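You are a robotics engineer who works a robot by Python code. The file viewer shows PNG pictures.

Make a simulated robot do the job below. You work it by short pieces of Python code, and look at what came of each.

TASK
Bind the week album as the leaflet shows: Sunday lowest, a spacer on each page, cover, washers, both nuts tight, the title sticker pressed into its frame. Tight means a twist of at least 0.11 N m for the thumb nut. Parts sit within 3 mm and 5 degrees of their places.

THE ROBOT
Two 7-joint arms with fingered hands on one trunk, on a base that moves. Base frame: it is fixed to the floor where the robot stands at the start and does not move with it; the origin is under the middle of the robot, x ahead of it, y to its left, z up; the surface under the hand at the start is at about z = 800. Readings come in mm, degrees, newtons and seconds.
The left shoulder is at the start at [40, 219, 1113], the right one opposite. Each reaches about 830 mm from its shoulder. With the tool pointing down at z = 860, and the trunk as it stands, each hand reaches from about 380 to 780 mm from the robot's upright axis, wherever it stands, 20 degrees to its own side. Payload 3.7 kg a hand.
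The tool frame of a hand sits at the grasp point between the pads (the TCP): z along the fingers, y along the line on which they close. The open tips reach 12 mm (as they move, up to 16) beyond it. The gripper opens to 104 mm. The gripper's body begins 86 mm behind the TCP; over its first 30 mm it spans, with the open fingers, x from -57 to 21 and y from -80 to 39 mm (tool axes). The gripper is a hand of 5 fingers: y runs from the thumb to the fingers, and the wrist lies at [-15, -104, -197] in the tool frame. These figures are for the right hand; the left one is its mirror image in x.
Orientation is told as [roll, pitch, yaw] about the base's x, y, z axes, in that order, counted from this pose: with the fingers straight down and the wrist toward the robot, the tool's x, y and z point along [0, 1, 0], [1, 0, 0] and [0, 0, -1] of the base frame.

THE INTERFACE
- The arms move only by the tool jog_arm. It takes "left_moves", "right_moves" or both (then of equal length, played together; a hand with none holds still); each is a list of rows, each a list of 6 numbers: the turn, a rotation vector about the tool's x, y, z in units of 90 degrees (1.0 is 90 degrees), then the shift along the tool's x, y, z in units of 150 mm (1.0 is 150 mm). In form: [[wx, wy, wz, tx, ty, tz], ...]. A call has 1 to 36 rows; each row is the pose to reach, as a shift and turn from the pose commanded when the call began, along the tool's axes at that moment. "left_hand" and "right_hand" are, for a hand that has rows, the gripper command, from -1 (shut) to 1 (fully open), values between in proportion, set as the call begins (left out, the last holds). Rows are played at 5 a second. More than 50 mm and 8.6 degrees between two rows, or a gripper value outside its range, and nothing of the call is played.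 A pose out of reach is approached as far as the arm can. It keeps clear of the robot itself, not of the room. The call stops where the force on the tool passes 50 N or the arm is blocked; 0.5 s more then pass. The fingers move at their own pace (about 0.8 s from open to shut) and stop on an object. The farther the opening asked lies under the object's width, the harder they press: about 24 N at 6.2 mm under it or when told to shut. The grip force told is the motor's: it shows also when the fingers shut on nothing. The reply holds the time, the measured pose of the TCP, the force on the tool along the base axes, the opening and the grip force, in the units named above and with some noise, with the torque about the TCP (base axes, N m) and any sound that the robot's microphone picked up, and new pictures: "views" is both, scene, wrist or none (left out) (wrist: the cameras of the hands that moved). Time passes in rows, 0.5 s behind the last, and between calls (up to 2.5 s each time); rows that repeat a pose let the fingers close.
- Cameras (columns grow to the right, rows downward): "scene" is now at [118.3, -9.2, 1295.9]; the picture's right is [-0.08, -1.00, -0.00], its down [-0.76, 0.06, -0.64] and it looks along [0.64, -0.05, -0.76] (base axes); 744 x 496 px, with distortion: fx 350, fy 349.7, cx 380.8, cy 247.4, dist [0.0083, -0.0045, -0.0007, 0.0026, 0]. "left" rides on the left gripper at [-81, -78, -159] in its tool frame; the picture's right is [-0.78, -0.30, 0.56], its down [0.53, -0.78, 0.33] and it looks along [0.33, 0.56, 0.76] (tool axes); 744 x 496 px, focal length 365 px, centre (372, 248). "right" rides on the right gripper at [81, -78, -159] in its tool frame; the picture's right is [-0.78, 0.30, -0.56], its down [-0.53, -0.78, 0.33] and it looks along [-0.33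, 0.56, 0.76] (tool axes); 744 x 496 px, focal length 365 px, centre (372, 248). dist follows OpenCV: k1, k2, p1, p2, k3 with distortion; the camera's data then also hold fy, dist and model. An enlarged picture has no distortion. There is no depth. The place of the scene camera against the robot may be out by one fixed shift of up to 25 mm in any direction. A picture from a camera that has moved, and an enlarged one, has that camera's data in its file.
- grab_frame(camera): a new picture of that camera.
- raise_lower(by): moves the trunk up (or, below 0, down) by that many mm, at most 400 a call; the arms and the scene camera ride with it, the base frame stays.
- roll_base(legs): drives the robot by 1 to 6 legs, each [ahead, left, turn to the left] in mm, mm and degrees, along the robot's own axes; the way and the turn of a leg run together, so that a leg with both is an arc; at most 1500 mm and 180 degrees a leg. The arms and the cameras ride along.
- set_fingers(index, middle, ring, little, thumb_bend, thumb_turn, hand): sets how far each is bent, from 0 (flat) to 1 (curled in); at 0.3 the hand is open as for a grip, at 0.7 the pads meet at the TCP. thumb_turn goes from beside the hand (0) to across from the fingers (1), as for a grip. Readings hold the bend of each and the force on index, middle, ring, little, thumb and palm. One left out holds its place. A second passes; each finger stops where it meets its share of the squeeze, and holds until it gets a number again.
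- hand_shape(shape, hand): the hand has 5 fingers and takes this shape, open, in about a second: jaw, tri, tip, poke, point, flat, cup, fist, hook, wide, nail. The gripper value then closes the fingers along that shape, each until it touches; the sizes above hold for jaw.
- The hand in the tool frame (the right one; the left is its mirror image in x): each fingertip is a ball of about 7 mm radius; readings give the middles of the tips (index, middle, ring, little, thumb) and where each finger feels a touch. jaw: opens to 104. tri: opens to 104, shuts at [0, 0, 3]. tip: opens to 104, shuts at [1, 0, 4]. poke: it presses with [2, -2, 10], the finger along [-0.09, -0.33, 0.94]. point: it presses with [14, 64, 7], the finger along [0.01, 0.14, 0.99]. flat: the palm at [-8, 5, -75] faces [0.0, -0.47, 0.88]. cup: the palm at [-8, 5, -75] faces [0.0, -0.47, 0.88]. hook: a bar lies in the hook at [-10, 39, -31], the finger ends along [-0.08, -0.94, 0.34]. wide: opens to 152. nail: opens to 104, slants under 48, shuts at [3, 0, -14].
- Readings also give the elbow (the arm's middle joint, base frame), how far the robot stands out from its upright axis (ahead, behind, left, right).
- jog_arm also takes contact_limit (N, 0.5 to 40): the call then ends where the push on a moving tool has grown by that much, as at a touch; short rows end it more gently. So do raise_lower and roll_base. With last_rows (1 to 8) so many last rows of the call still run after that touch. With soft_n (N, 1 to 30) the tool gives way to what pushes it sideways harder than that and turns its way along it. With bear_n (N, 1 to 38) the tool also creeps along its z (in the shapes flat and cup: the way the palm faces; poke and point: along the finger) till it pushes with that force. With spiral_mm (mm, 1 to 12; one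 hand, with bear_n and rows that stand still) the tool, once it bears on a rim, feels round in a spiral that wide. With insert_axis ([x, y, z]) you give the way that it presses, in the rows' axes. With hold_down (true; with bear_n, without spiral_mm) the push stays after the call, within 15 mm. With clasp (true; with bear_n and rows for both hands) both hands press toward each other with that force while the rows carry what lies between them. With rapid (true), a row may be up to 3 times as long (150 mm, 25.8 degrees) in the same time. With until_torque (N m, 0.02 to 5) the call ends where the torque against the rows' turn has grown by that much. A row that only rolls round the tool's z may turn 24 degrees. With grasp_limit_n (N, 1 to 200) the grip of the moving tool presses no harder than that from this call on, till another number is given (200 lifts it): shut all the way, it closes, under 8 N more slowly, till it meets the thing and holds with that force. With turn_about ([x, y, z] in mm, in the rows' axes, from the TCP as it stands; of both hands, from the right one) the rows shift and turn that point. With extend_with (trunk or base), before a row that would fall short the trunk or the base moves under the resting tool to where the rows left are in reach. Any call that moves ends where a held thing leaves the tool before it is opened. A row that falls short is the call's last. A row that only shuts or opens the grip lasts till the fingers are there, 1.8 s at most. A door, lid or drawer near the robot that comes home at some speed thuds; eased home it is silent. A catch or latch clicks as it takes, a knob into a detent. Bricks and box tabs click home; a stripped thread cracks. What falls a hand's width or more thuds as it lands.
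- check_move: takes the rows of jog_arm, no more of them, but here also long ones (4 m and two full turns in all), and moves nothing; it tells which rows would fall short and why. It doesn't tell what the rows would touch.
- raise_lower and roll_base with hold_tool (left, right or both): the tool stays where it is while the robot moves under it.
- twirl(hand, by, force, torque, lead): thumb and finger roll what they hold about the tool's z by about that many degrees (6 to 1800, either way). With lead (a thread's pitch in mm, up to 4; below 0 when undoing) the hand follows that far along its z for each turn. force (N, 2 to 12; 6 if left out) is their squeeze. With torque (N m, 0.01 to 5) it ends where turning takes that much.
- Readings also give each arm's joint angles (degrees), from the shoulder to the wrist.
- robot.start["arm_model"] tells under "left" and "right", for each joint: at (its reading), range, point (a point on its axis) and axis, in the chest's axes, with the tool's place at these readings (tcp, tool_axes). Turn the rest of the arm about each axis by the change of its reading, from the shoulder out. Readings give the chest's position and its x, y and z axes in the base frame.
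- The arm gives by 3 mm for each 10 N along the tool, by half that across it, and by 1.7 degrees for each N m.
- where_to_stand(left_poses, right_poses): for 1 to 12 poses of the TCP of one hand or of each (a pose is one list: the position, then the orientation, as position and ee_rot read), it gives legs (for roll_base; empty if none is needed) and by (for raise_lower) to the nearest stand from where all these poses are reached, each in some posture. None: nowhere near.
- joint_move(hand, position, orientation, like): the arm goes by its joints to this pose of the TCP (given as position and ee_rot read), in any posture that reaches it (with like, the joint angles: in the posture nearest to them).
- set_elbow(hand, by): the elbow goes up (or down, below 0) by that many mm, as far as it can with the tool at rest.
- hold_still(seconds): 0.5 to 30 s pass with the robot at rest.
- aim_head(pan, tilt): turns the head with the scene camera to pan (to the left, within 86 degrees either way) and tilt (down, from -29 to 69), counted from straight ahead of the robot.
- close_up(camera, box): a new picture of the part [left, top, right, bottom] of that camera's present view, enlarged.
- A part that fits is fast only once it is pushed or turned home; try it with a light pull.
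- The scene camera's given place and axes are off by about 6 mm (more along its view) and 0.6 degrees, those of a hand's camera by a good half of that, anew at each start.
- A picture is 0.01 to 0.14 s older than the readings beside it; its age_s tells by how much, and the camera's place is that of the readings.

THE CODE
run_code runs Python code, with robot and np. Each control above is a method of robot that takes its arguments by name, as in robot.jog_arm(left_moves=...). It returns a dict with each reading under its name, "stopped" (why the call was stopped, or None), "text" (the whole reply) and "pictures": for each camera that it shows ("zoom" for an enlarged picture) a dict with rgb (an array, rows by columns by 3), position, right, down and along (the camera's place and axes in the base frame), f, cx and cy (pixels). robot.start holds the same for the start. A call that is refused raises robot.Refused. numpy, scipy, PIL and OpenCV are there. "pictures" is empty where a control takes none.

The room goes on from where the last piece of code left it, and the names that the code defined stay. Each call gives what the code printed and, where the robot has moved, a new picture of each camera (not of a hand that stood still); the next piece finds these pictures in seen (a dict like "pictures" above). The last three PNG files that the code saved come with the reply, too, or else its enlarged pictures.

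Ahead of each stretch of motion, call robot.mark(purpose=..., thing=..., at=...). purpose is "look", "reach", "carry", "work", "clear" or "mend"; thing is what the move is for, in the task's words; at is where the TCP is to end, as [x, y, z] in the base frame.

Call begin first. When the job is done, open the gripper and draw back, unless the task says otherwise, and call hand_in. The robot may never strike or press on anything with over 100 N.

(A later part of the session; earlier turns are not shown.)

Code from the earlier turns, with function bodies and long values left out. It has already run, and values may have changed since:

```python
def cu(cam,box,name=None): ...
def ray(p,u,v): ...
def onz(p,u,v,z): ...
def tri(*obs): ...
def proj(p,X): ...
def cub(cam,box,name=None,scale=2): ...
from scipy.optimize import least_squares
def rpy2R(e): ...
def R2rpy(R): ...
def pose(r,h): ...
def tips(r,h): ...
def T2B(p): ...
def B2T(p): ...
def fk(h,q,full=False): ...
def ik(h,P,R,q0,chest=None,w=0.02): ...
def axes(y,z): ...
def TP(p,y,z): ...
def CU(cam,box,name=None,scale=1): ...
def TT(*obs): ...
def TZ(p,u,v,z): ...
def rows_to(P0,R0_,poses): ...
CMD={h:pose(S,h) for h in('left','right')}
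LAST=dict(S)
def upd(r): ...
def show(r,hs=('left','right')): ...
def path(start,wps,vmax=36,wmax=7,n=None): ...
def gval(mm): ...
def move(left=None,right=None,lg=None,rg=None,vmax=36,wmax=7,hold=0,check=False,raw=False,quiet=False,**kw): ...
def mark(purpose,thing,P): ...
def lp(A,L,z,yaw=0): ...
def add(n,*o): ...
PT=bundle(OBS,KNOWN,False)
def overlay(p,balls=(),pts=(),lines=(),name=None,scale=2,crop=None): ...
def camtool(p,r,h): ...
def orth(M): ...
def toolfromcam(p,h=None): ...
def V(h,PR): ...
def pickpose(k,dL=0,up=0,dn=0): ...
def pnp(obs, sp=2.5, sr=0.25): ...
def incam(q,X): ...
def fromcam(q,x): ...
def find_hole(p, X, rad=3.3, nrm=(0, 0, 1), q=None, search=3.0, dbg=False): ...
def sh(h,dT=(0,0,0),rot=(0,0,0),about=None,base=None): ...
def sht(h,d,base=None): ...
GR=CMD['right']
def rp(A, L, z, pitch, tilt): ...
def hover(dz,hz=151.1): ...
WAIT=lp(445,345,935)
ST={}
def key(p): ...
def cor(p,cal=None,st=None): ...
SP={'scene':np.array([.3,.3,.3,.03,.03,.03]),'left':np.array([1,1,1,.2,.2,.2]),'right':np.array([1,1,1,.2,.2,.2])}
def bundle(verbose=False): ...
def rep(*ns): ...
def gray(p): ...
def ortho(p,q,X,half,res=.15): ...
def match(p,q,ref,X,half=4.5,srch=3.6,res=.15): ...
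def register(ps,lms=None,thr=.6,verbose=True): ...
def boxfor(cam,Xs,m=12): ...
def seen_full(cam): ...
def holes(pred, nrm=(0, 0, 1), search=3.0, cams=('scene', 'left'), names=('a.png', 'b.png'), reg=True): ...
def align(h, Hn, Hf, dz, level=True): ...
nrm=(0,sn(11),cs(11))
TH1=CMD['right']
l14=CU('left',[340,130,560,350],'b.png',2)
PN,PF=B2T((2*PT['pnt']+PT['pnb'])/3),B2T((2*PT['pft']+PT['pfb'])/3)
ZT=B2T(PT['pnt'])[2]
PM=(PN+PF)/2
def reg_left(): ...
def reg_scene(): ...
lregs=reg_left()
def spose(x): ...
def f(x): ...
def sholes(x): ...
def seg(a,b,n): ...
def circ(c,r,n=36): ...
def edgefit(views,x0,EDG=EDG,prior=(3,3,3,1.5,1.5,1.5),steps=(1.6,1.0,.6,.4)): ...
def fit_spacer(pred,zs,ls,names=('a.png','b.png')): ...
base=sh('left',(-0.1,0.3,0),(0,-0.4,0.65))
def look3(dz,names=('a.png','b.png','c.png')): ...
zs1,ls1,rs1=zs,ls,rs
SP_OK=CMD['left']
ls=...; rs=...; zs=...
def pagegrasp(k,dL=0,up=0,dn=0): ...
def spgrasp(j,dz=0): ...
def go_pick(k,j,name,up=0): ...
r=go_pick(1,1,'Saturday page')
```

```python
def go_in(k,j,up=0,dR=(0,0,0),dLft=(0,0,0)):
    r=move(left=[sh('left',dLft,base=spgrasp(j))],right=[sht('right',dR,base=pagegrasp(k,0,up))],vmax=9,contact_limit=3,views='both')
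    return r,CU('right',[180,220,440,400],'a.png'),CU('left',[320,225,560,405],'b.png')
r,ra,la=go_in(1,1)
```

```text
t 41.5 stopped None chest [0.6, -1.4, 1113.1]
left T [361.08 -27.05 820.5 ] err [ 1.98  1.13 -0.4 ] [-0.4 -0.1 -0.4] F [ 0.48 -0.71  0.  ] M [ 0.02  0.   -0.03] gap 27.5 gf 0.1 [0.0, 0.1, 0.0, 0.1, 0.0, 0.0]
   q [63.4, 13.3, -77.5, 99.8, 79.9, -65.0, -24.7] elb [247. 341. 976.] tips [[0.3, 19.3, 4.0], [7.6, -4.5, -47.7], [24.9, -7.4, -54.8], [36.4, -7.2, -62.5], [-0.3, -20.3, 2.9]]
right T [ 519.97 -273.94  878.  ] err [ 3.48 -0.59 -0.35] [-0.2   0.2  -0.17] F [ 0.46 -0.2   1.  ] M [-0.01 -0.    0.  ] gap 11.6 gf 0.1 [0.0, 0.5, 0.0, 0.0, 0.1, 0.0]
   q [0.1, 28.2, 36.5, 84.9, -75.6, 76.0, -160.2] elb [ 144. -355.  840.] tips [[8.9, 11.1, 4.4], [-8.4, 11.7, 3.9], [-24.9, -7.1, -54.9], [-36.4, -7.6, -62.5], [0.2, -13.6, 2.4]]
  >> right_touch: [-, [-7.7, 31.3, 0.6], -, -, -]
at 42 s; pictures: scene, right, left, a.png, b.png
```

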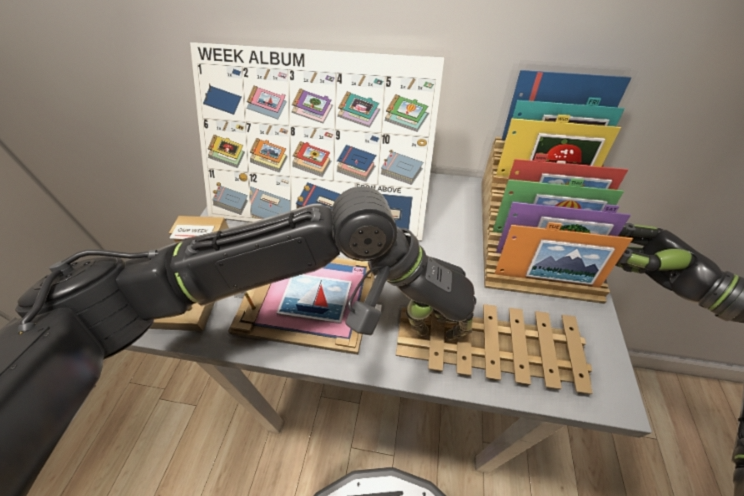

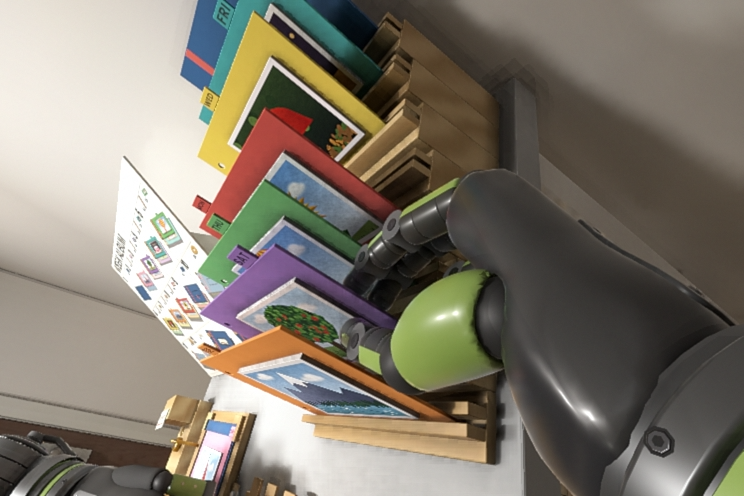

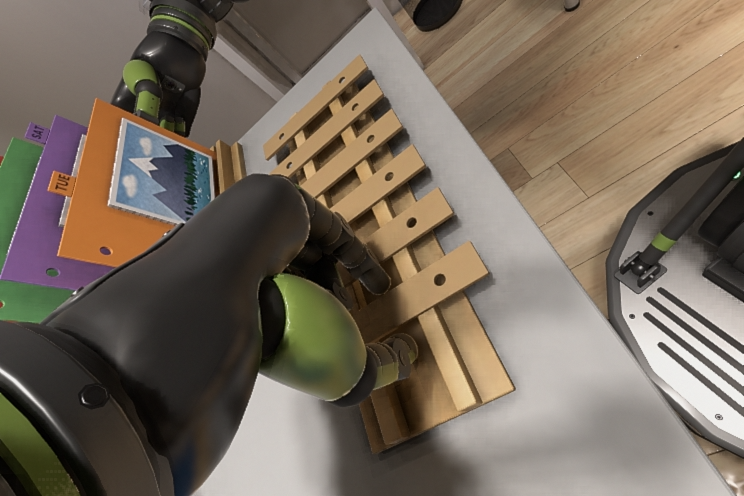

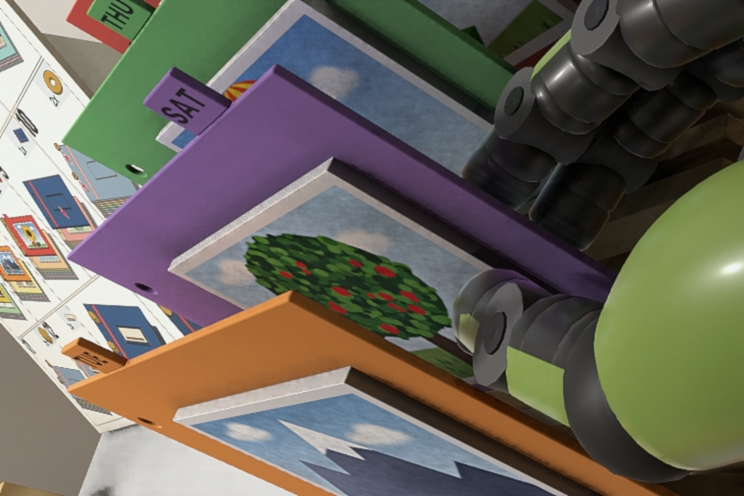

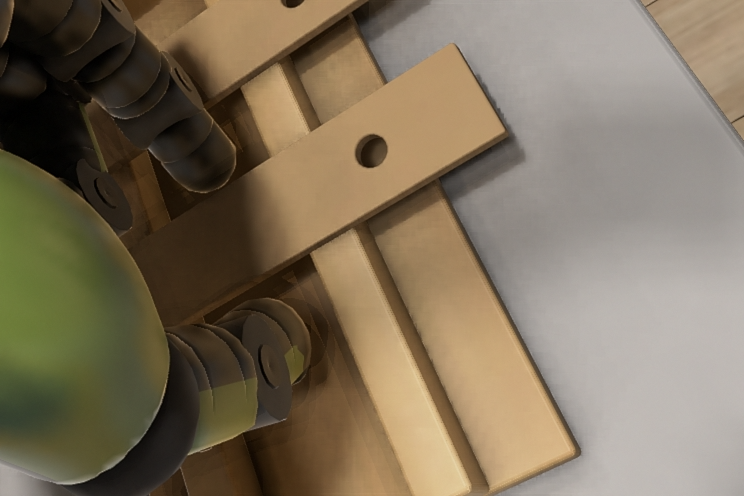

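```python
def grab_lift(name,lift=128):
    r=move(left=[CMD['left']]*3,right=[CMD['right']]*3,raw=True,lg=0,rg=0)
    ok=r['right_finger_gap']<5 and 15<r['left_finger_gap']<21 and r['right_finger forces'][4]>5 and r['left_finger forces'][4]>3
    if not ok: print('CHECK');return r
    mark('carry',name,hover(12)[0])
    return move(right=[sht('right',(lift,0,0))],left=[sh('left',(0,4,75))],vmax=26,views='both')
r=grab_lift('Saturday page')
```

```text
t 43.4 stopped None chest [0.7, -1.5, 1113.1]
left T [361.08 -27.05 820.6 ] err [ 1.98  1.13 -0.3 ] [-0.4 -0.1 -0.4] F [0.29 0.07 0.2 ] M [-0.03  0.   -0.04] gap 20.0 gf 8.5 [6.4, 0.0, 0.0, 0.1, 6.3, 0.0]
   q [63.4, 13.3, -77.5, 99.8, 79.9, -65.0, -24.7] elb [247. 341. 976.] tips [[0.5, 16.2, 2.9], [8.2, -3.0, -56.4], [25.3, -5.8, -63.9], [36.0, -7.1, -69.3], [0.7, -15.2, 1.8]]
right T [ 520.   -274.04  878.1 ] err [ 3.5  -0.69 -0.25] [-0.2   0.2  -0.17] F [0.29 0.07 0.6 ] M [-0.02  0.01 -0.01] gap 0.4 gf 16.1 [6.2, 7.3, 0.0, 0.1, 13.5, 0.0]
   q [0.1, 28.2, 36.5, 84.9, -75.6, 76.0, -160.2] elb [ 149. -354.  839.] tips [[8.6, 4.1, 3.7], [-8.9, 5.0, 4.1], [-24.4, -6.3, -63.5], [-37.0, -6.8, -69.4], [-1.0, -6.9, 1.6]]
  >> left_touch: [[0.4, 11.4, 3.5], -, -, -, [-0.1, -9.3, 2.8]]
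  >> right_touch: [[8.8, 0.3, 2.6], [-7.8, 0.4, 3.1], -, -, [0.8, -2.2, 2.2]]
t 45.9 stopped None chest [1.3, -2.6, 1112.2]
left T [362.26 -24.71 894.9 ] err [ 3.16 -0.53 -1.  ] [-0.4 -0.1 -0.4] F [0.17 0.14 0.3 ] M [ 0.    0.02 -0.02] gap 19.9 gf 8.1 [6.2, 0.0, 0.0, 0.0, 6.3, 0.1]
   q [70.5, 12.8, -71.8, 102.6, 86.0, -71.5, -20.0] elb [ 264.  345. 1015.] tips [[0.5, 16.2, 2.9], [7.6, -2.2, -58.7], [25.2, -4.0, -66.0], [36.6, -4.9, -69.8], [0.7, -15.2, 1.8]]
right T [ 538.56 -272.09 1004.5 ] err [ 4.03  1.26 -0.57] [-0.2   0.2  -0.17] F [0.36 0.19 0.1 ] M [-0.02 -0.03  0.  ] gap 0.1 gf 16.2 [6.7, 6.8, 0.0, 0.1, 13.7, 0.0]
   q [6.4, 37.9, 36.1, 94.7, -76.2, 74.2, -139.6] elb [ 182. -392.  871.] tips [[8.7, 5.3, 4.6], [-7.8, 4.1, 4.6], [-26.1, -4.2, -66.0], [-37.7, -6.2, -69.8], [-1.0, -6.9, 1.6]]
  >> left_touch: [[-0.5, 10.0, 2.8], -, -, -, [0.3, -9.9, 3.0]]
  >> right_touch: [[7.8, 0.2, 3.2], [-8.2, 0.4, 3.2], -, -, [0.1, -2.4, 3.0]]
at 46 s; pictures: scene, right, left
```

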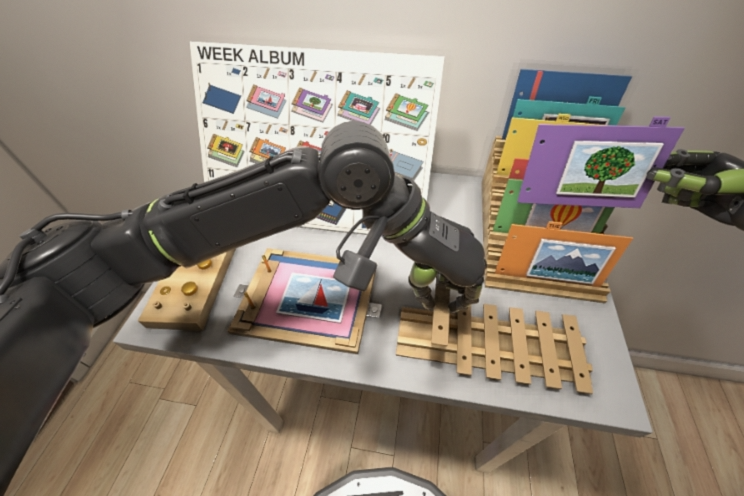

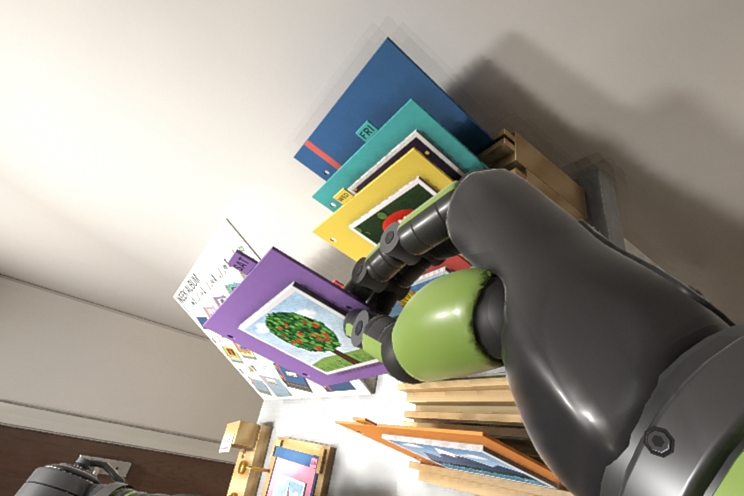

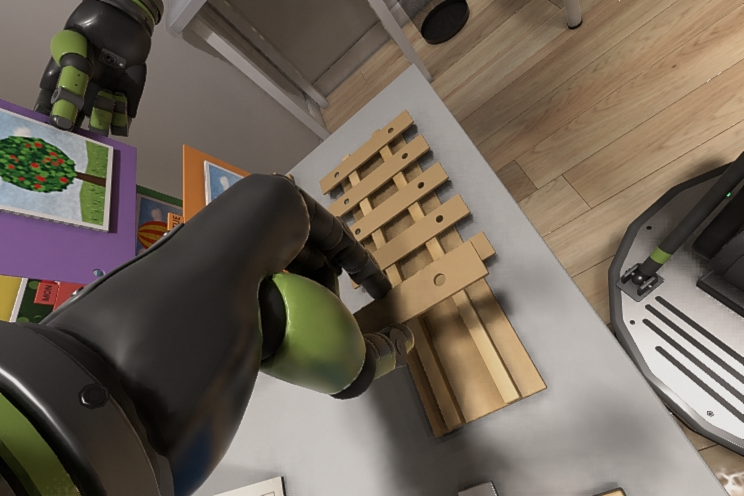

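```python
ERRM={'right':np.array([3.7,-0.6,0.1]),'left':np.array([3.5,1.3,-0.9])}
def dev(h): return B2T(pose(LAST,h)[0]-CMD[h][0])-ERRM[h]
def carry(dz=12,base=None):
    base=base or TH1
    A,L,z=B2T(CMD['right'][0]);cl=B2T(CMD['left'][0])
    wr=[rp(A-.45*(A-400),-200,max(z-8,1000),42,2),rp(415,5,962,82,7),sh('right',(0,0,dz+4.4),base=base)]
    wl=[lp(385,max(cl[1]+130,.5*cl[1]+125),945),lp(425,285,945),WAIT]
    n=max(len(path(CMD['left'],wl)),len(path(CMD['right'],wr)));a=path(CMD['left'],wl,n=n);b=path(CMD['right'],wr,n=n)
    gap=[B2T(x[0])[1]-45-B2T(y[0]+y[1][:,2]*166)[1] for x,y in zip(a,b)];print('gap',np.round(gap));assert min(gap)>20
    t=robot.check_move(left_moves=rows_to(*CMD['left'],a),right_moves=rows_to(*CMD['right'],b))['text'];print(t.split('\n')[0]);assert 'every row' in t
    return move(left=wl,right=wr,views='both')
r=carry()
H,P=holes([PN+[0,0,12],PF+[0,0,12]],nrm,search=7)
print(H-[PN,PF],dev('right'))
```

```text
gap [45. 55. 65. 73. 78. 81. 81. 77. 71. 63. 55. 47. 40. 35. 31. 29. 27.]
every row is in reach
t 50.5 stopped None chest [1.6, 1.5, 1112.5]
left T [449.4  347.01 932.4 ] err [ 4.4   2.01 -2.6 ] [-0.4 -0.2 -0.2] F [ 0.58 -0.27 -0.9 ] M [ 0.03 -0.    0.02] gap 19.9 gf 8.3 [6.3, 0.0, 0.0, 0.0, 6.3, 0.1]
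   q [74.5, 40.7, -56.6, 68.1, 107.3, -98.6, -74.7] elb [ 178.  469. 1057.] tips [[0.5, 16.2, 2.9], [7.6, -2.2, -58.7], [25.2, -4.0, -66.0], [36.6, -4.9, -69.8], [0.7, -15.2, 1.8]]
right T [387.73 108.93 898.6 ] err [ 1.68 -0.22 -0.43] [-0.19  0.28 -0.2 ] F [-0.68 -0.17  0.3 ] M [-0.01  0.02 -0.01] gap 0.1 gf 16.5 [7.0, 7.5, 0.0, 0.0, 14.5, 0.0]
   q [32.0, 28.6, -37.9, 125.6, -119.4, 82.7, -11.3] elb [ 283. -304.  880.] tips [[8.7, 5.3, 4.6], [-9.1, 4.2, 3.5], [-26.1, -4.2, -66.0], [-37.7, -6.2, -69.8], [-1.5, -7.6, 1.9]]
  >> left_touch: [[0.5, 10.6, 2.6], -, -, -, [-1.1, -9.0, 3.3]]
  >> right_touch: [[9.1, 0.4, 4.3], [-9.4, -0.6, 3.3], -, -, [-0.8, -2.2, 1.3]]
scene reg [ 0.    0.1  -0.02 -0.01 -0.   -0.  ] {'c1': 0.2, 'c2': 0.1, 'c3': 0.1, 'jNL': 0.0}
left reg [-0.25 -0.04 -0.22 -0.06 -0.09  0.08] {'screwL': 0.1, 'plNL': 0.1, 'plFL': 0.1, 'c1': 0.4, 'c2': 0.2, 'c3': 0.1, 'jNL': 0.2, 'pegR': 0.1, 'nn': 0.1, 'nf': 0.1, 'stNR': 0.2}
hole [354.2  256.77 879.36] [0.09 0.09]
hole [424.24 255.91 878.15] [0.15 0.15]
[[-1.13 -0.08 16.9 ]
 [-1.12 -0.54 15.68]] [-2.02  0.38 -0.53]
at 51 s; pictures: scene, right, left, a.png, b.png
```

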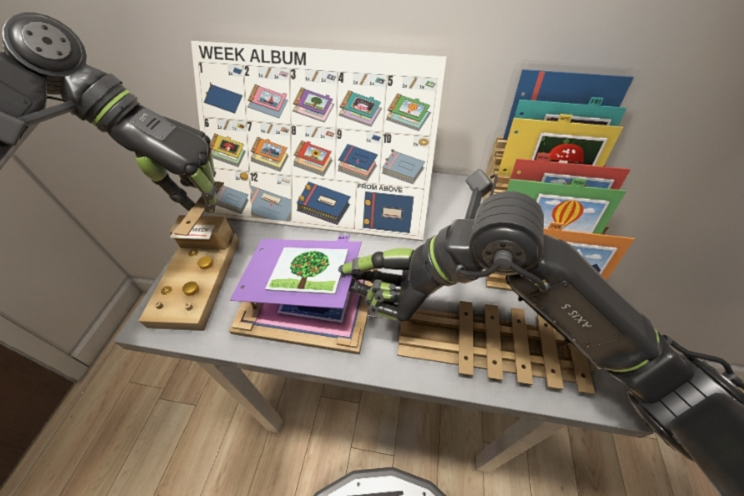

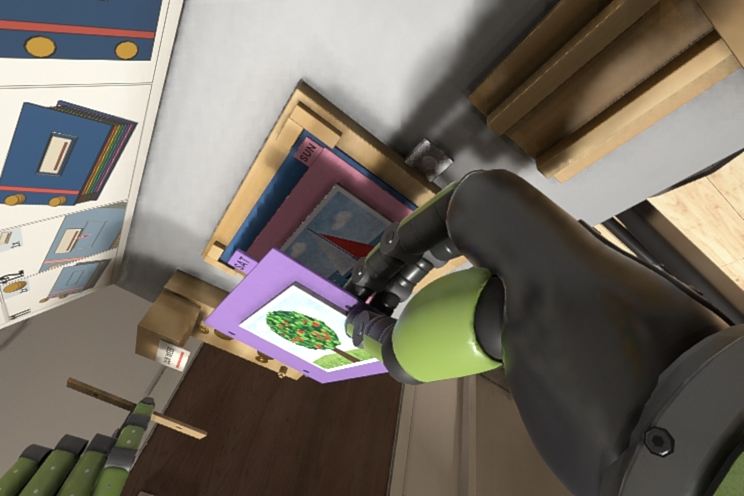

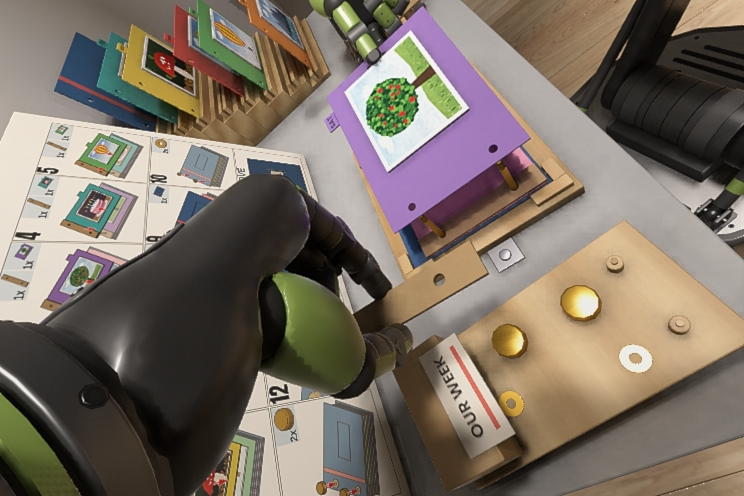

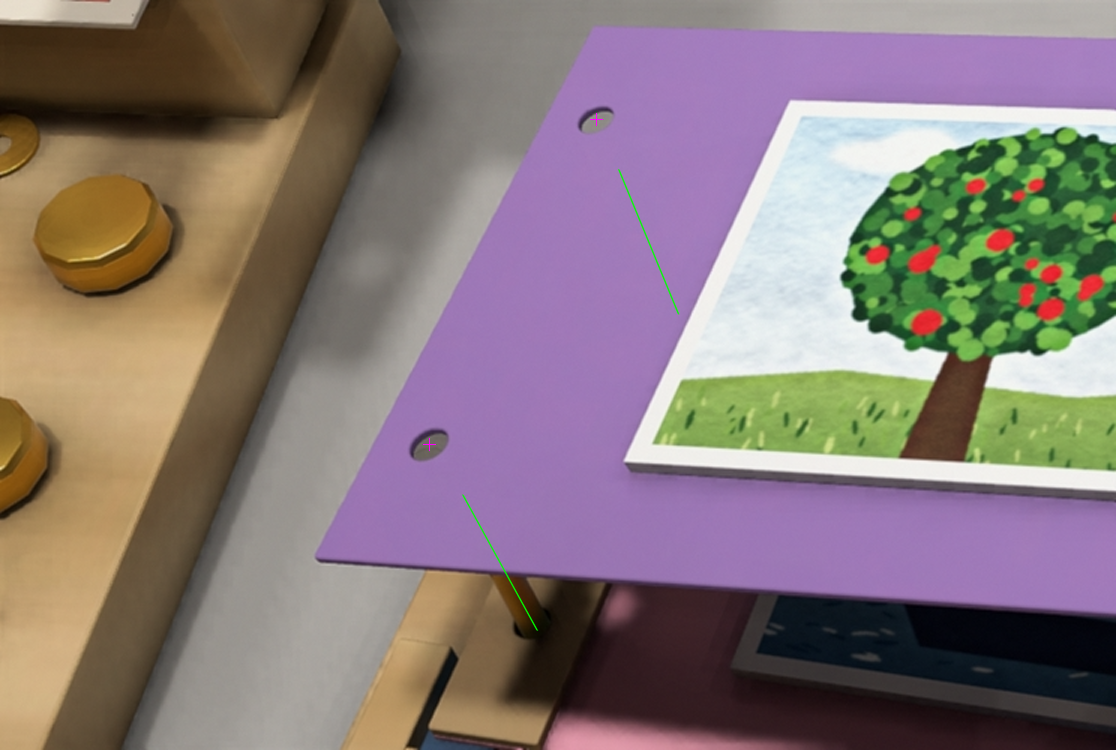

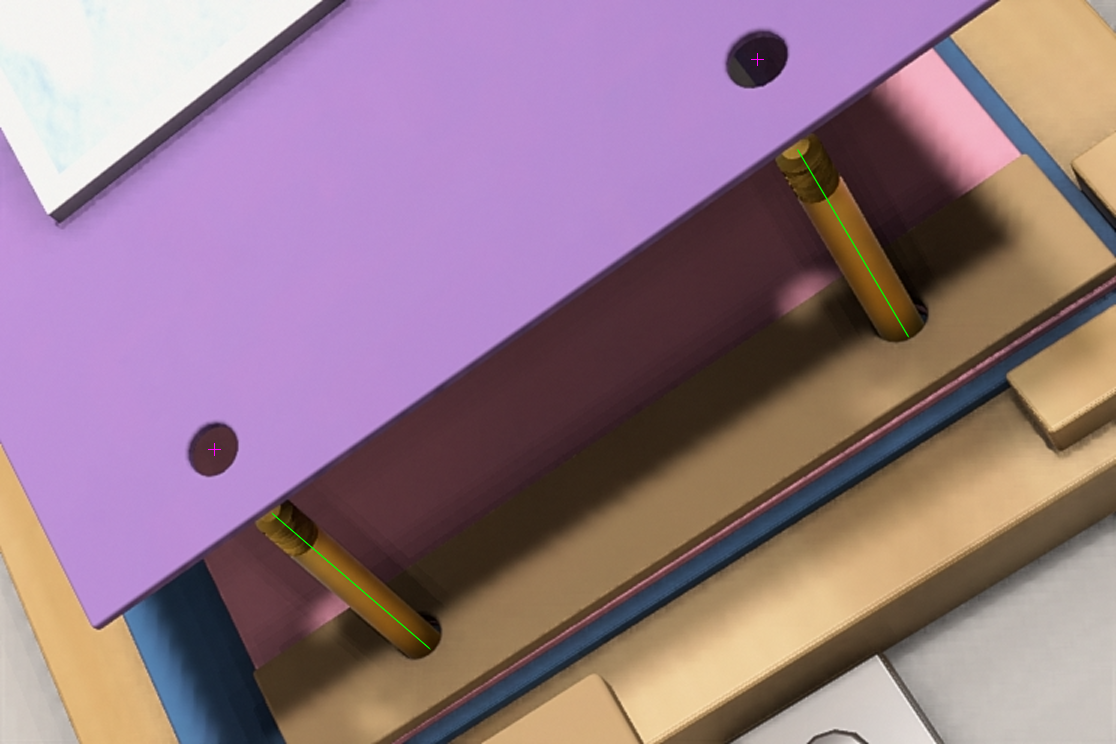

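```python
def thread(h,H,depth=5,k=.6,limit=4,level=True):
    Hd=H-k*dev(h);hz=Hd[:,2].mean()-ZT
    t=align(h,Hd[0],Hd[1],hz,level)
    zz=[z for z in(hz*.35,hz*.65) if hz-z>4.5]+[hz-3.5,hz-1,hz+1.5,hz+depth]
    return move(**{h:[sh(h,(0,0,-z),base=t) for z in zz]},raw=True,contact_limit=limit)
r=upd(robot.set_elbow(hand='right',by=70));show(r,['right'])
H,P=holes(H,nrm,search=3);print(H-[PN,PF],dev('right'))
r=thread('right',H)
H,P=holes([PN+[0,0,-3],PF+[0,0,-3]],nrm,search=4);print(H-[PN,PF],dev('right'))
```

```text
t 51.6 stopped None chest [1.8, 1.3, 1112.8]
right T [387.93 108.98 898.6 ] err [ 1.88 -0.17 -0.43] [-0.09  0.26 -0.3 ] F [-0.02  0.1  -0.1 ] M [-0.03  0.03  0.01] gap 0.1 gf 16.6 [7.0, 7.6, 0.0, 0.0, 14.4, 0.1]
   q [48.2, 40.7, -58.1, 125.6, -113.7, 65.4, -2.3] elb [ 328. -346.  952.] tips [[8.7, 5.3, 4.6], [-9.1, 4.2, 3.5], [-26.1, -4.2, -66.0], [-37.7, -6.2, -69.8], [-1.5, -7.6, 1.9]]
  >> left_touch: [[0.0, 10.5, 4.1], -, -, -, [-0.4, -8.6, 3.0]]
  >> right_touch: [[7.4, 0.2, 3.9], [-9.4, 0.8, 3.0], -, -, [-1.2, -1.7, 3.0]]
scene reg [ 0.03  0.06 -0.02 -0.01  0.   -0.  ] {'c1': 0.1, 'c2': 0.1, 'c3': 0.1, 'jNL': 0.1}
left reg [-0.16 -0.17 -0.26 -0.07 -0.12  0.09] {'screwL': 0.1, 'plNL': 0.3, 'plFL': 0.1, 'c1': 0.2, 'c2': 0.2, 'c3': 0.1, 'jNL': 0.3, 'pegR': 0.2, 'nn': 0.1, 'nf': 0.1, 'stNR': 0.2}
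hole [354.38 256.89 880.04] [0.09 0.09]
hole [424.41 256.02 878.87] [0.11 0.11]
[[-0.96  0.04 17.57]
 [-0.95 -0.43 16.4 ]] [-1.82  0.43 -0.53]
shift [-0.14  0.45  0.  ] yaw 0.38 pitch -0.96 len 70.05
t 53.3 stopped None chest [1.7, 1.3, 1112.7]
right T [388.46 108.49 877.5 ] err [ 1.89 -1.11  0.76] [-0.04  0.29 -0.2 ] F [-0.17 -0.14 -0.3 ] M [ 0.03  0.03 -0.03] gap 0.1 gf 16.5 [7.1, 7.5, 0.1, 0.0, 14.5, 0.0]
   q [45.4, 40.9, -59.4, 124.3, -116.3, 62.8, -5.0] elb [ 317. -347.  940.] tips [[8.7, 5.3, 4.6], [-9.1, 4.2, 3.5], [-26.1, -4.2, -66.0], [-37.7, -6.2, -69.8], [-1.5, -7.6, 1.9]]
  >> left_touch: [[0.0, 10.8, 2.3], -, -, -, [0.3, -9.2, 3.0]]
  >> right_touch: [[8.0, -0.5, 3.4], [-8.8, -0.2, 2.8], -, -, [-0.9, -2.7, 2.2]]
scene reg [ 0.05  0.05 -0.   -0.    0.   -0.  ] {'c1': 0.3, 'c2': 0.1, 'c3': 0.1, 'jNL': 0.1}
left reg [-0.15 -0.11 -0.34 -0.05 -0.12  0.06] {'screwL': 0.0, 'plNL': 0.1, 'plFL': 0.1, 'c1': 0.4, 'c2': 0.1, 'c3': 0.1, 'jNL': 0.7, 'pegR': 0.1, 'nn': 0.1, 'nf': 0.1, 'stNR': 0.1}
hole [354.4  257.25 858.26] [0.22 0.22]
hole [424.51 256.67 858.45] [0.2 0.2]
[[-0.94  0.4  -4.21]
 [-0.85  0.22 -4.02]] [-1.81 -0.51  0.66]
at 53 s; pictures: scene, right, a.png, b.png
```

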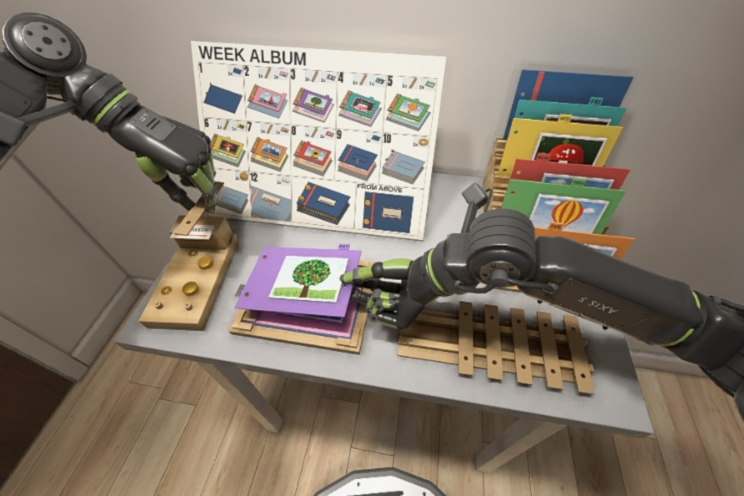

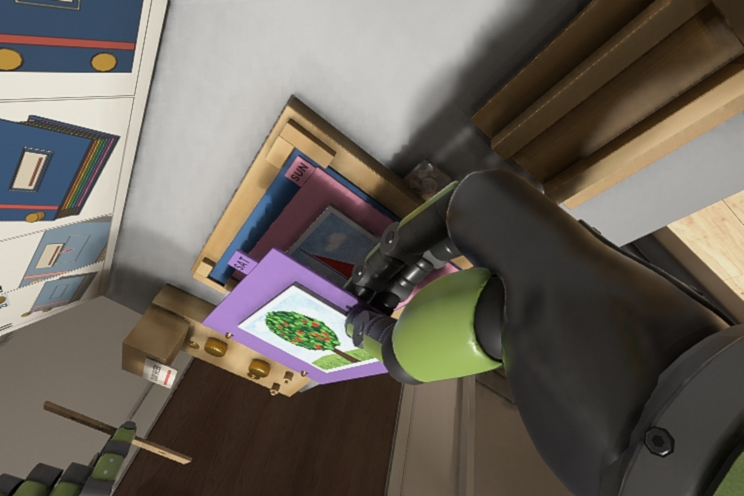

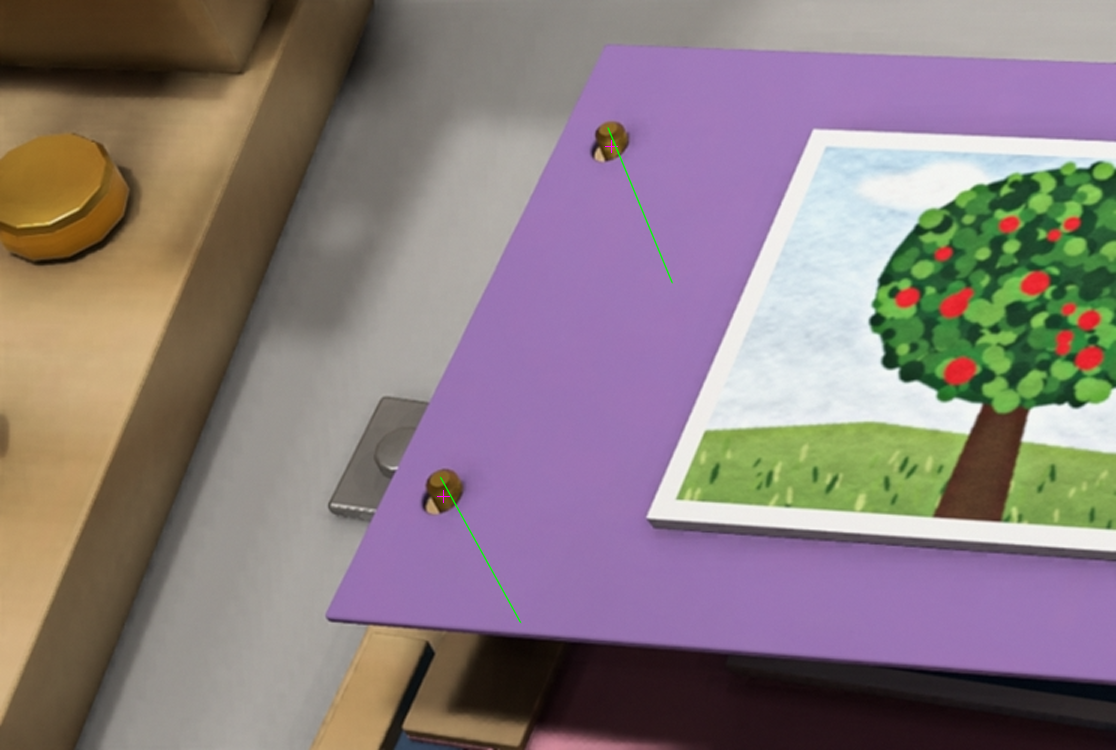

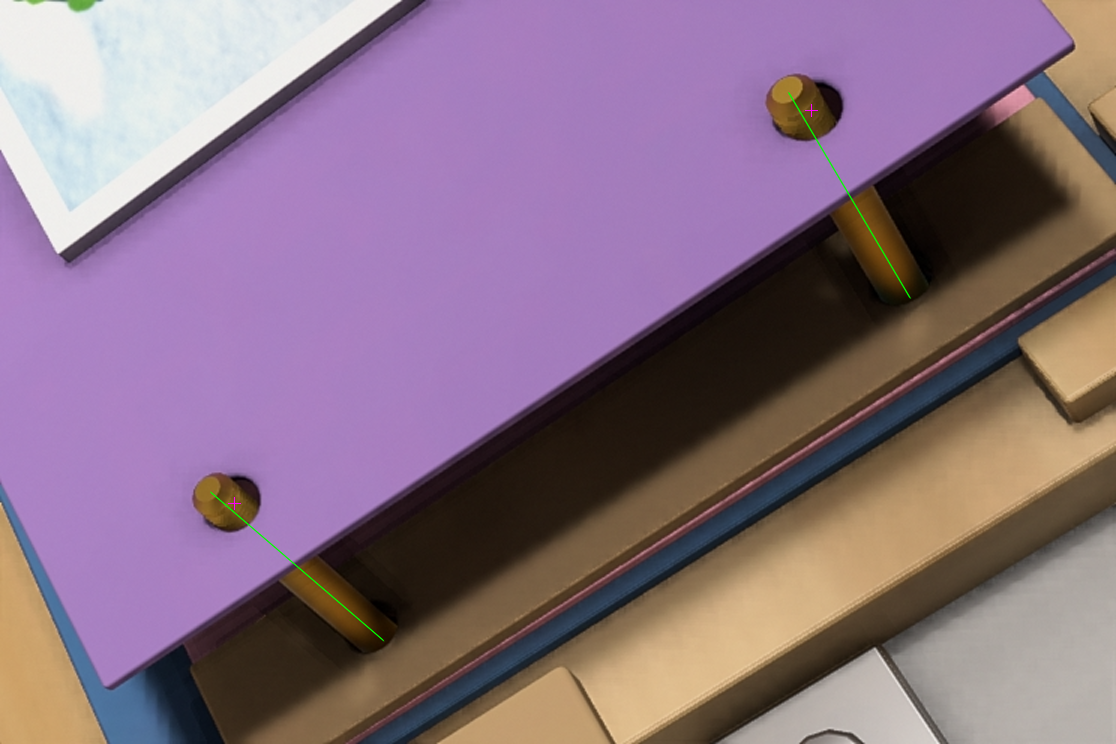

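```python
def release_page(name,down,corr=(0,0)):
    r=move(right=[sh('right',(corr[0],corr[1],-down))],vmax=9,contact_limit=5,quiet=True);print(r['stopped'],B2T(r['right_position']),B2T(r['right_force']),B2T(r['right_elbow']))
    if r['stopped']: return r
    mark('clear',name,sh('right',(0,-32,0))[0])
    return move(right=[CMD['right'],sh('right',(0,-2,0)),sh('right',(0,-7,0)),sh('right',(0,-13,0)),sh('right',(0,-21,0.5)),sh('right',(0,-32,3))],raw=True,rg=9,views='both')
r=release_page('Saturday page',21,(0.6,0))
z22=CU('scene',[220,235,395,360],'a.png');l15=CU('left',[340,130,560,350],'b.png')
```

```text
None [390.89 109.9  855.4 ] [-0.17 -0.14 -0.6 ] [ 310.59 -347.73  936.1 ]
t 56.8 stopped None chest [1.4, 1.0, 1112.7]
right T [390.49  75.22 856.9 ] err [ 3.33 -2.38 -1.84] [-0.14  0.3  -0.2 ] F [-0.02  0.1   0.2 ] M [-0.03  0.04 -0.02] gap 9.3 gf 0.0 [0.0, 0.0, 0.0, 0.0, 0.0, 0.0]
   q [41.4, 47.4, -58.6, 125.3, -114.1, 58.2, -10.2] elb [ 296. -380.  950.] tips [[7.9, 11.4, 3.8], [-8.4, 10.9, 3.6], [-24.6, -5.6, -61.4], [-37.0, -7.2, -65.7], [-0.1, -11.7, 3.0]]
  >> left_touch: [[0.4, 10.7, 3.2], -, -, -, [0.0, -9.4, 1.6]]
at 57 s; pictures: scene, right, a.png, b.png
```

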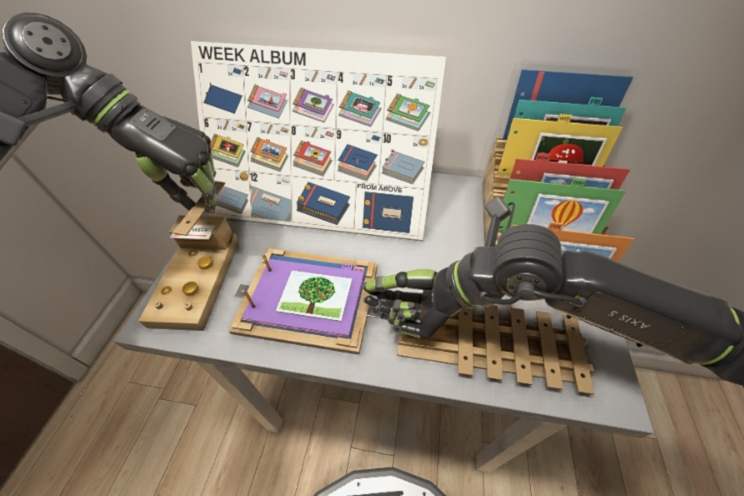

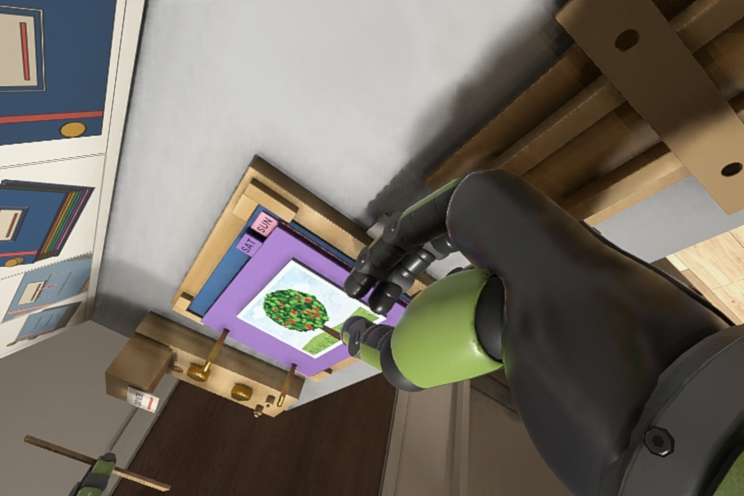

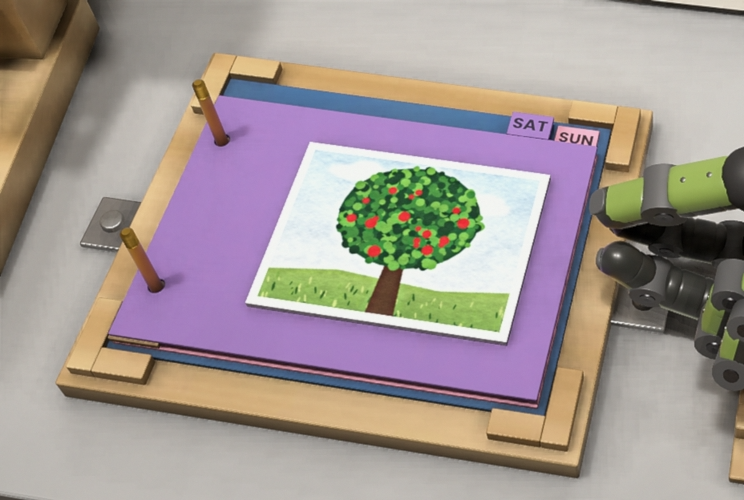

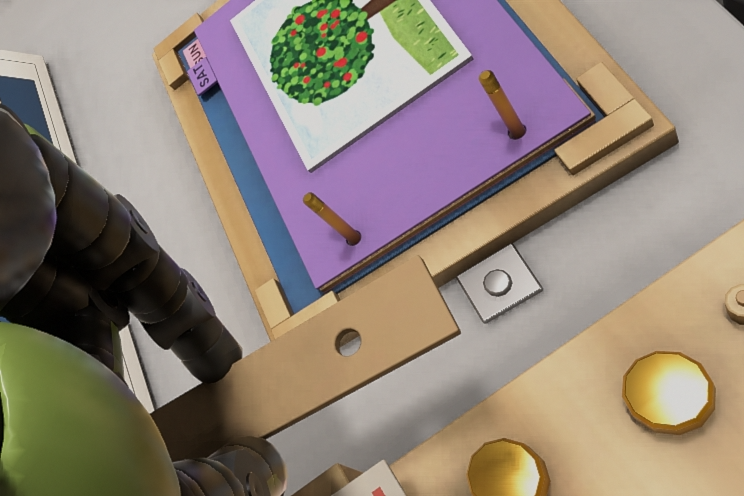

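```python
for p,n in zip(lregs,'abc'): overlay(p,pts=[PT[k] for k in('screwL','plNL','plFL','c1','c2','c3','jNL','pegR','nn')],name=n+'.png',scale=1.5)
def inhand(p,z=1.5,guess=(-35,0)):
    P_,R_=toolfromcam(p);X=P_+R_@np.array([guess[0],guess[1],z]);q=dict(p)
    uv,s=find_hole(p,X,3.25,-R_[:,2],q=q,search=5);o,d=ray(q,*uv);o=R_.T@(o-P_);d=R_.T@d
    return (o+d*(z-o[2])/d[2])[:2],s
IH0=inhand(l14)[0];print(inhand(l14),inhand(l15))
```

```text
(array([-39.92,   0.15]), np.float32(9.571807)) (array([-37.76,  -0.61]), np.float32(8.815075))
at 57 s; pictures: a.png, b.png, c.png
```

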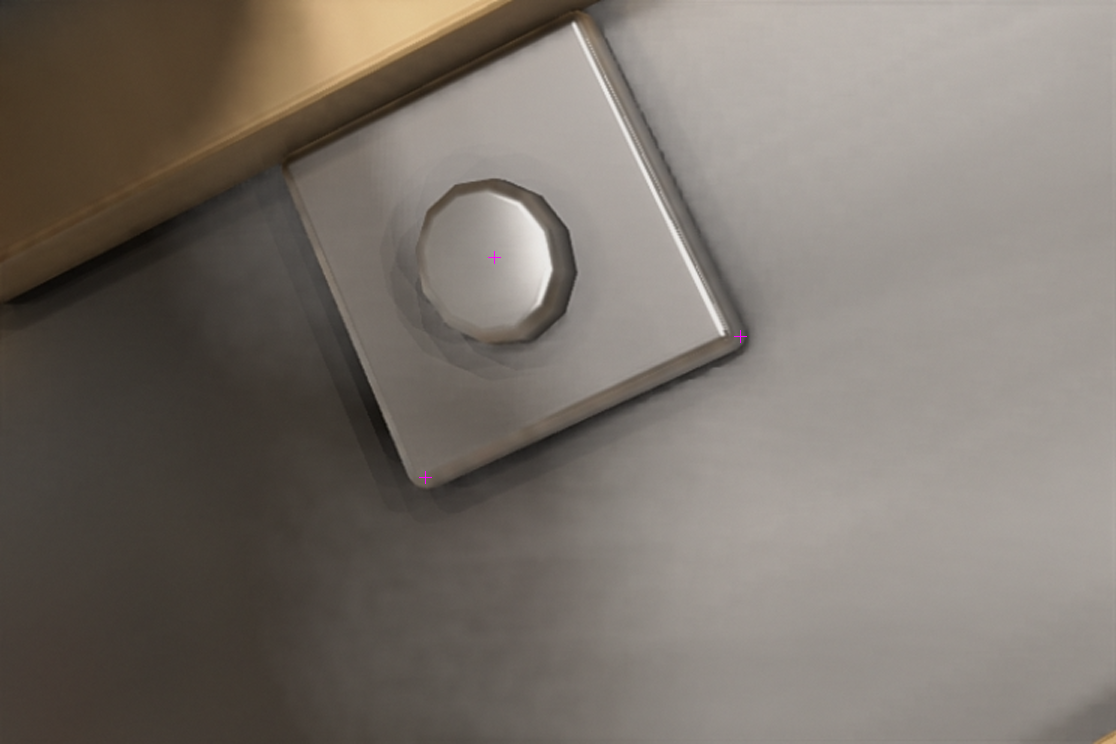

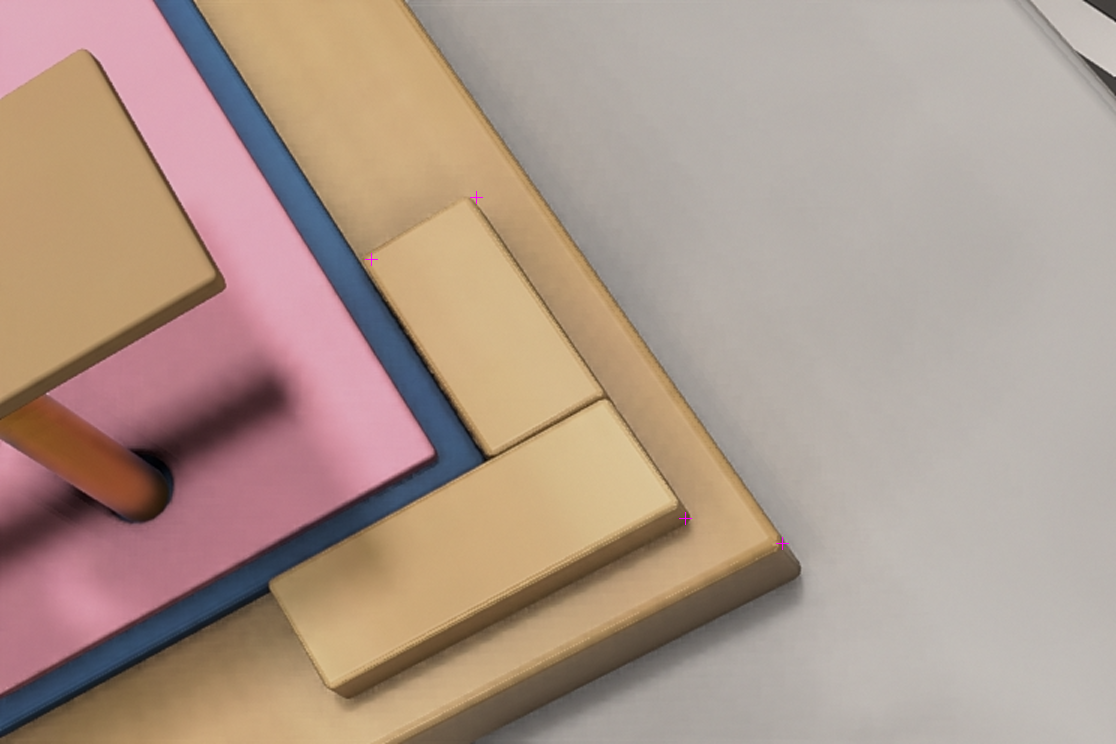

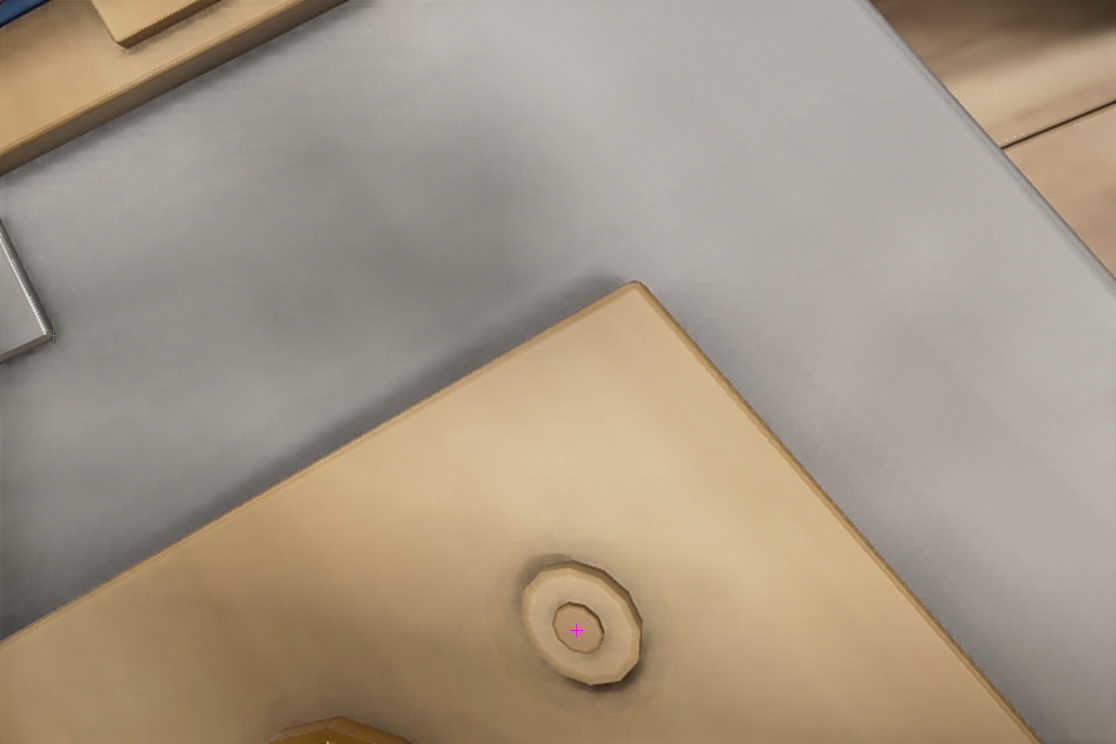

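```python
def setreg(o):
    k=key(o[0][0]);cam=k[0]
    f=lambda x:np.r_[np.concatenate([proj(cor(p,st={k:x}),X)-[u,v] for p,u,v,X in o])/1.2,x/SP[cam]]
    s=least_squares(f,np.zeros(6),loss='soft_l1');ST[k]=s.x;print(s.x,(s.fun[:-6]*1.2).round(1))
a_,b_,c_=lregs
setreg([(p,u/1.5,v/1.5,PT[n]) for p,u,v,n in((a_,490,256,'screwL'),(a_,738,338,'plNL'),(b_,365,256,'c1'),(b_,471,197,'c2'),(b_,684,512,'c3'),(b_,782,543,'jNL'),(c_,579,628,'pegR'))]+[(ls1,1243/2,471/2,PT['pnb']+[0,0,1.5])])
print('first spacer again:');fit_spacer(PM+[0,0,8],zs1,ls1,(None,None))
LM2=[('screwL',a_,6.5),('plNL',a_,4.5),('c1',b_,4.5),('c2',b_,4.5),('c3',b_,4.5),('jNL',b_,4.5),('pegR',c_,7.5)]
def reg_left():
    ps=[CU('left',boxfor('left',[PT[k] for k in g],28)) for g in(('screwL','plNL'),('jNL','c2','c1','c3'))]
    ps.append(CU('left',[480,340,744,496]));register(ps,LM2);return ps
def measure_spacer(dz):
    reg_left();reg_scene();zs,ls,rs=look3(dz,(None,None,'c.png'))
    return fit_spacer(PM+[0,0,dz],zs,ls)
def spacer_hover():
    d=inhand(CU('left',[340,130,560,350]))[0]-IH0;print('in hand',d)
    t=sh('left',(-d[0],d[1],14),base=SP_OK);A,L,z=B2T(t[0])
    mark('carry','spacer',t[0])
    r=move(left=[lp(A+12,L+20,z+22,0),t],vmax=26,views='both')
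    x,H=measure_spacer(9);print(dev('left'));return H
H=spacer_hover()
```

```text
[-0.81  0.67  0.27  0.02  0.02  0.05] [ 1.   1.6 -0.1 -0.7  1.8  0.7  1.1 -1.9 -0.9  2.4 -1.  -1.8 -0.5  0.6 -3.7 -1.1]
first spacer again:
hole tri [ 0.72 -0.08  7.78] [0.2 0.2] fit [390.78 256.1  870.09   1.01   0.39  -1.06] med 0.07
[[ 0.46 -0.1   7.86]
 [ 0.42 -1.    7.39]]
in hand [ 2.16 -0.76]
t 58.7 stopped None chest [1.8, -1.1, 1115.0]
left T [389.99 254.2  870.  ] err [ 5.41  0.61 -2.47] [-0.1  -0.2  -0.72] F [-0.46 -0.63  0.  ] M [0.   0.   0.01] gap 20.0 gf 7.8 [6.7, 0.0, 0.1, 0.1, 6.7, 0.0]
   q [62.1, 45.9, -58.7, 95.7, 103.7, -82.6, -60.3] elb [ 140.  480. 1015.] tips [[0.5, 16.2, 2.9], [7.6, -2.2, -58.7], [25.2, -4.0, -66.0], [36.6, -4.9, -69.8], [0.0, -14.2, 2.0]]
  >> left_touch: [[0.2, 11.0, 3.1], -, -, -, [-0.2, -9.1, 2.3]]
left reg [-0.06 -0.16  0.39 -0.01 -0.03 -0.01] {'screwL': 0.5, 'plNL': 0.5, 'c1': 0.5, 'c2': 0.2, 'c3': 0.5, 'jNL': 0.3}
scene reg [ 0.03  0.05 -0.01 -0.    0.   -0.  ] {'c1': 0.3, 'c2': 0.1, 'c3': 0.2, 'jNL': 0.1}
hole tri [ 0.33 -1.6   7.01] [0.16 0.16] fit [390.43 254.78 869.48   1.2    0.21  -0.61] med 0.07
[[ 0.09 -1.69  7.15]
 [ 0.06 -2.04  6.89]]
[ 1.91 -0.69 -1.57]
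at 59 s; pictures: scene, left, c.png, a.png, b.png
```

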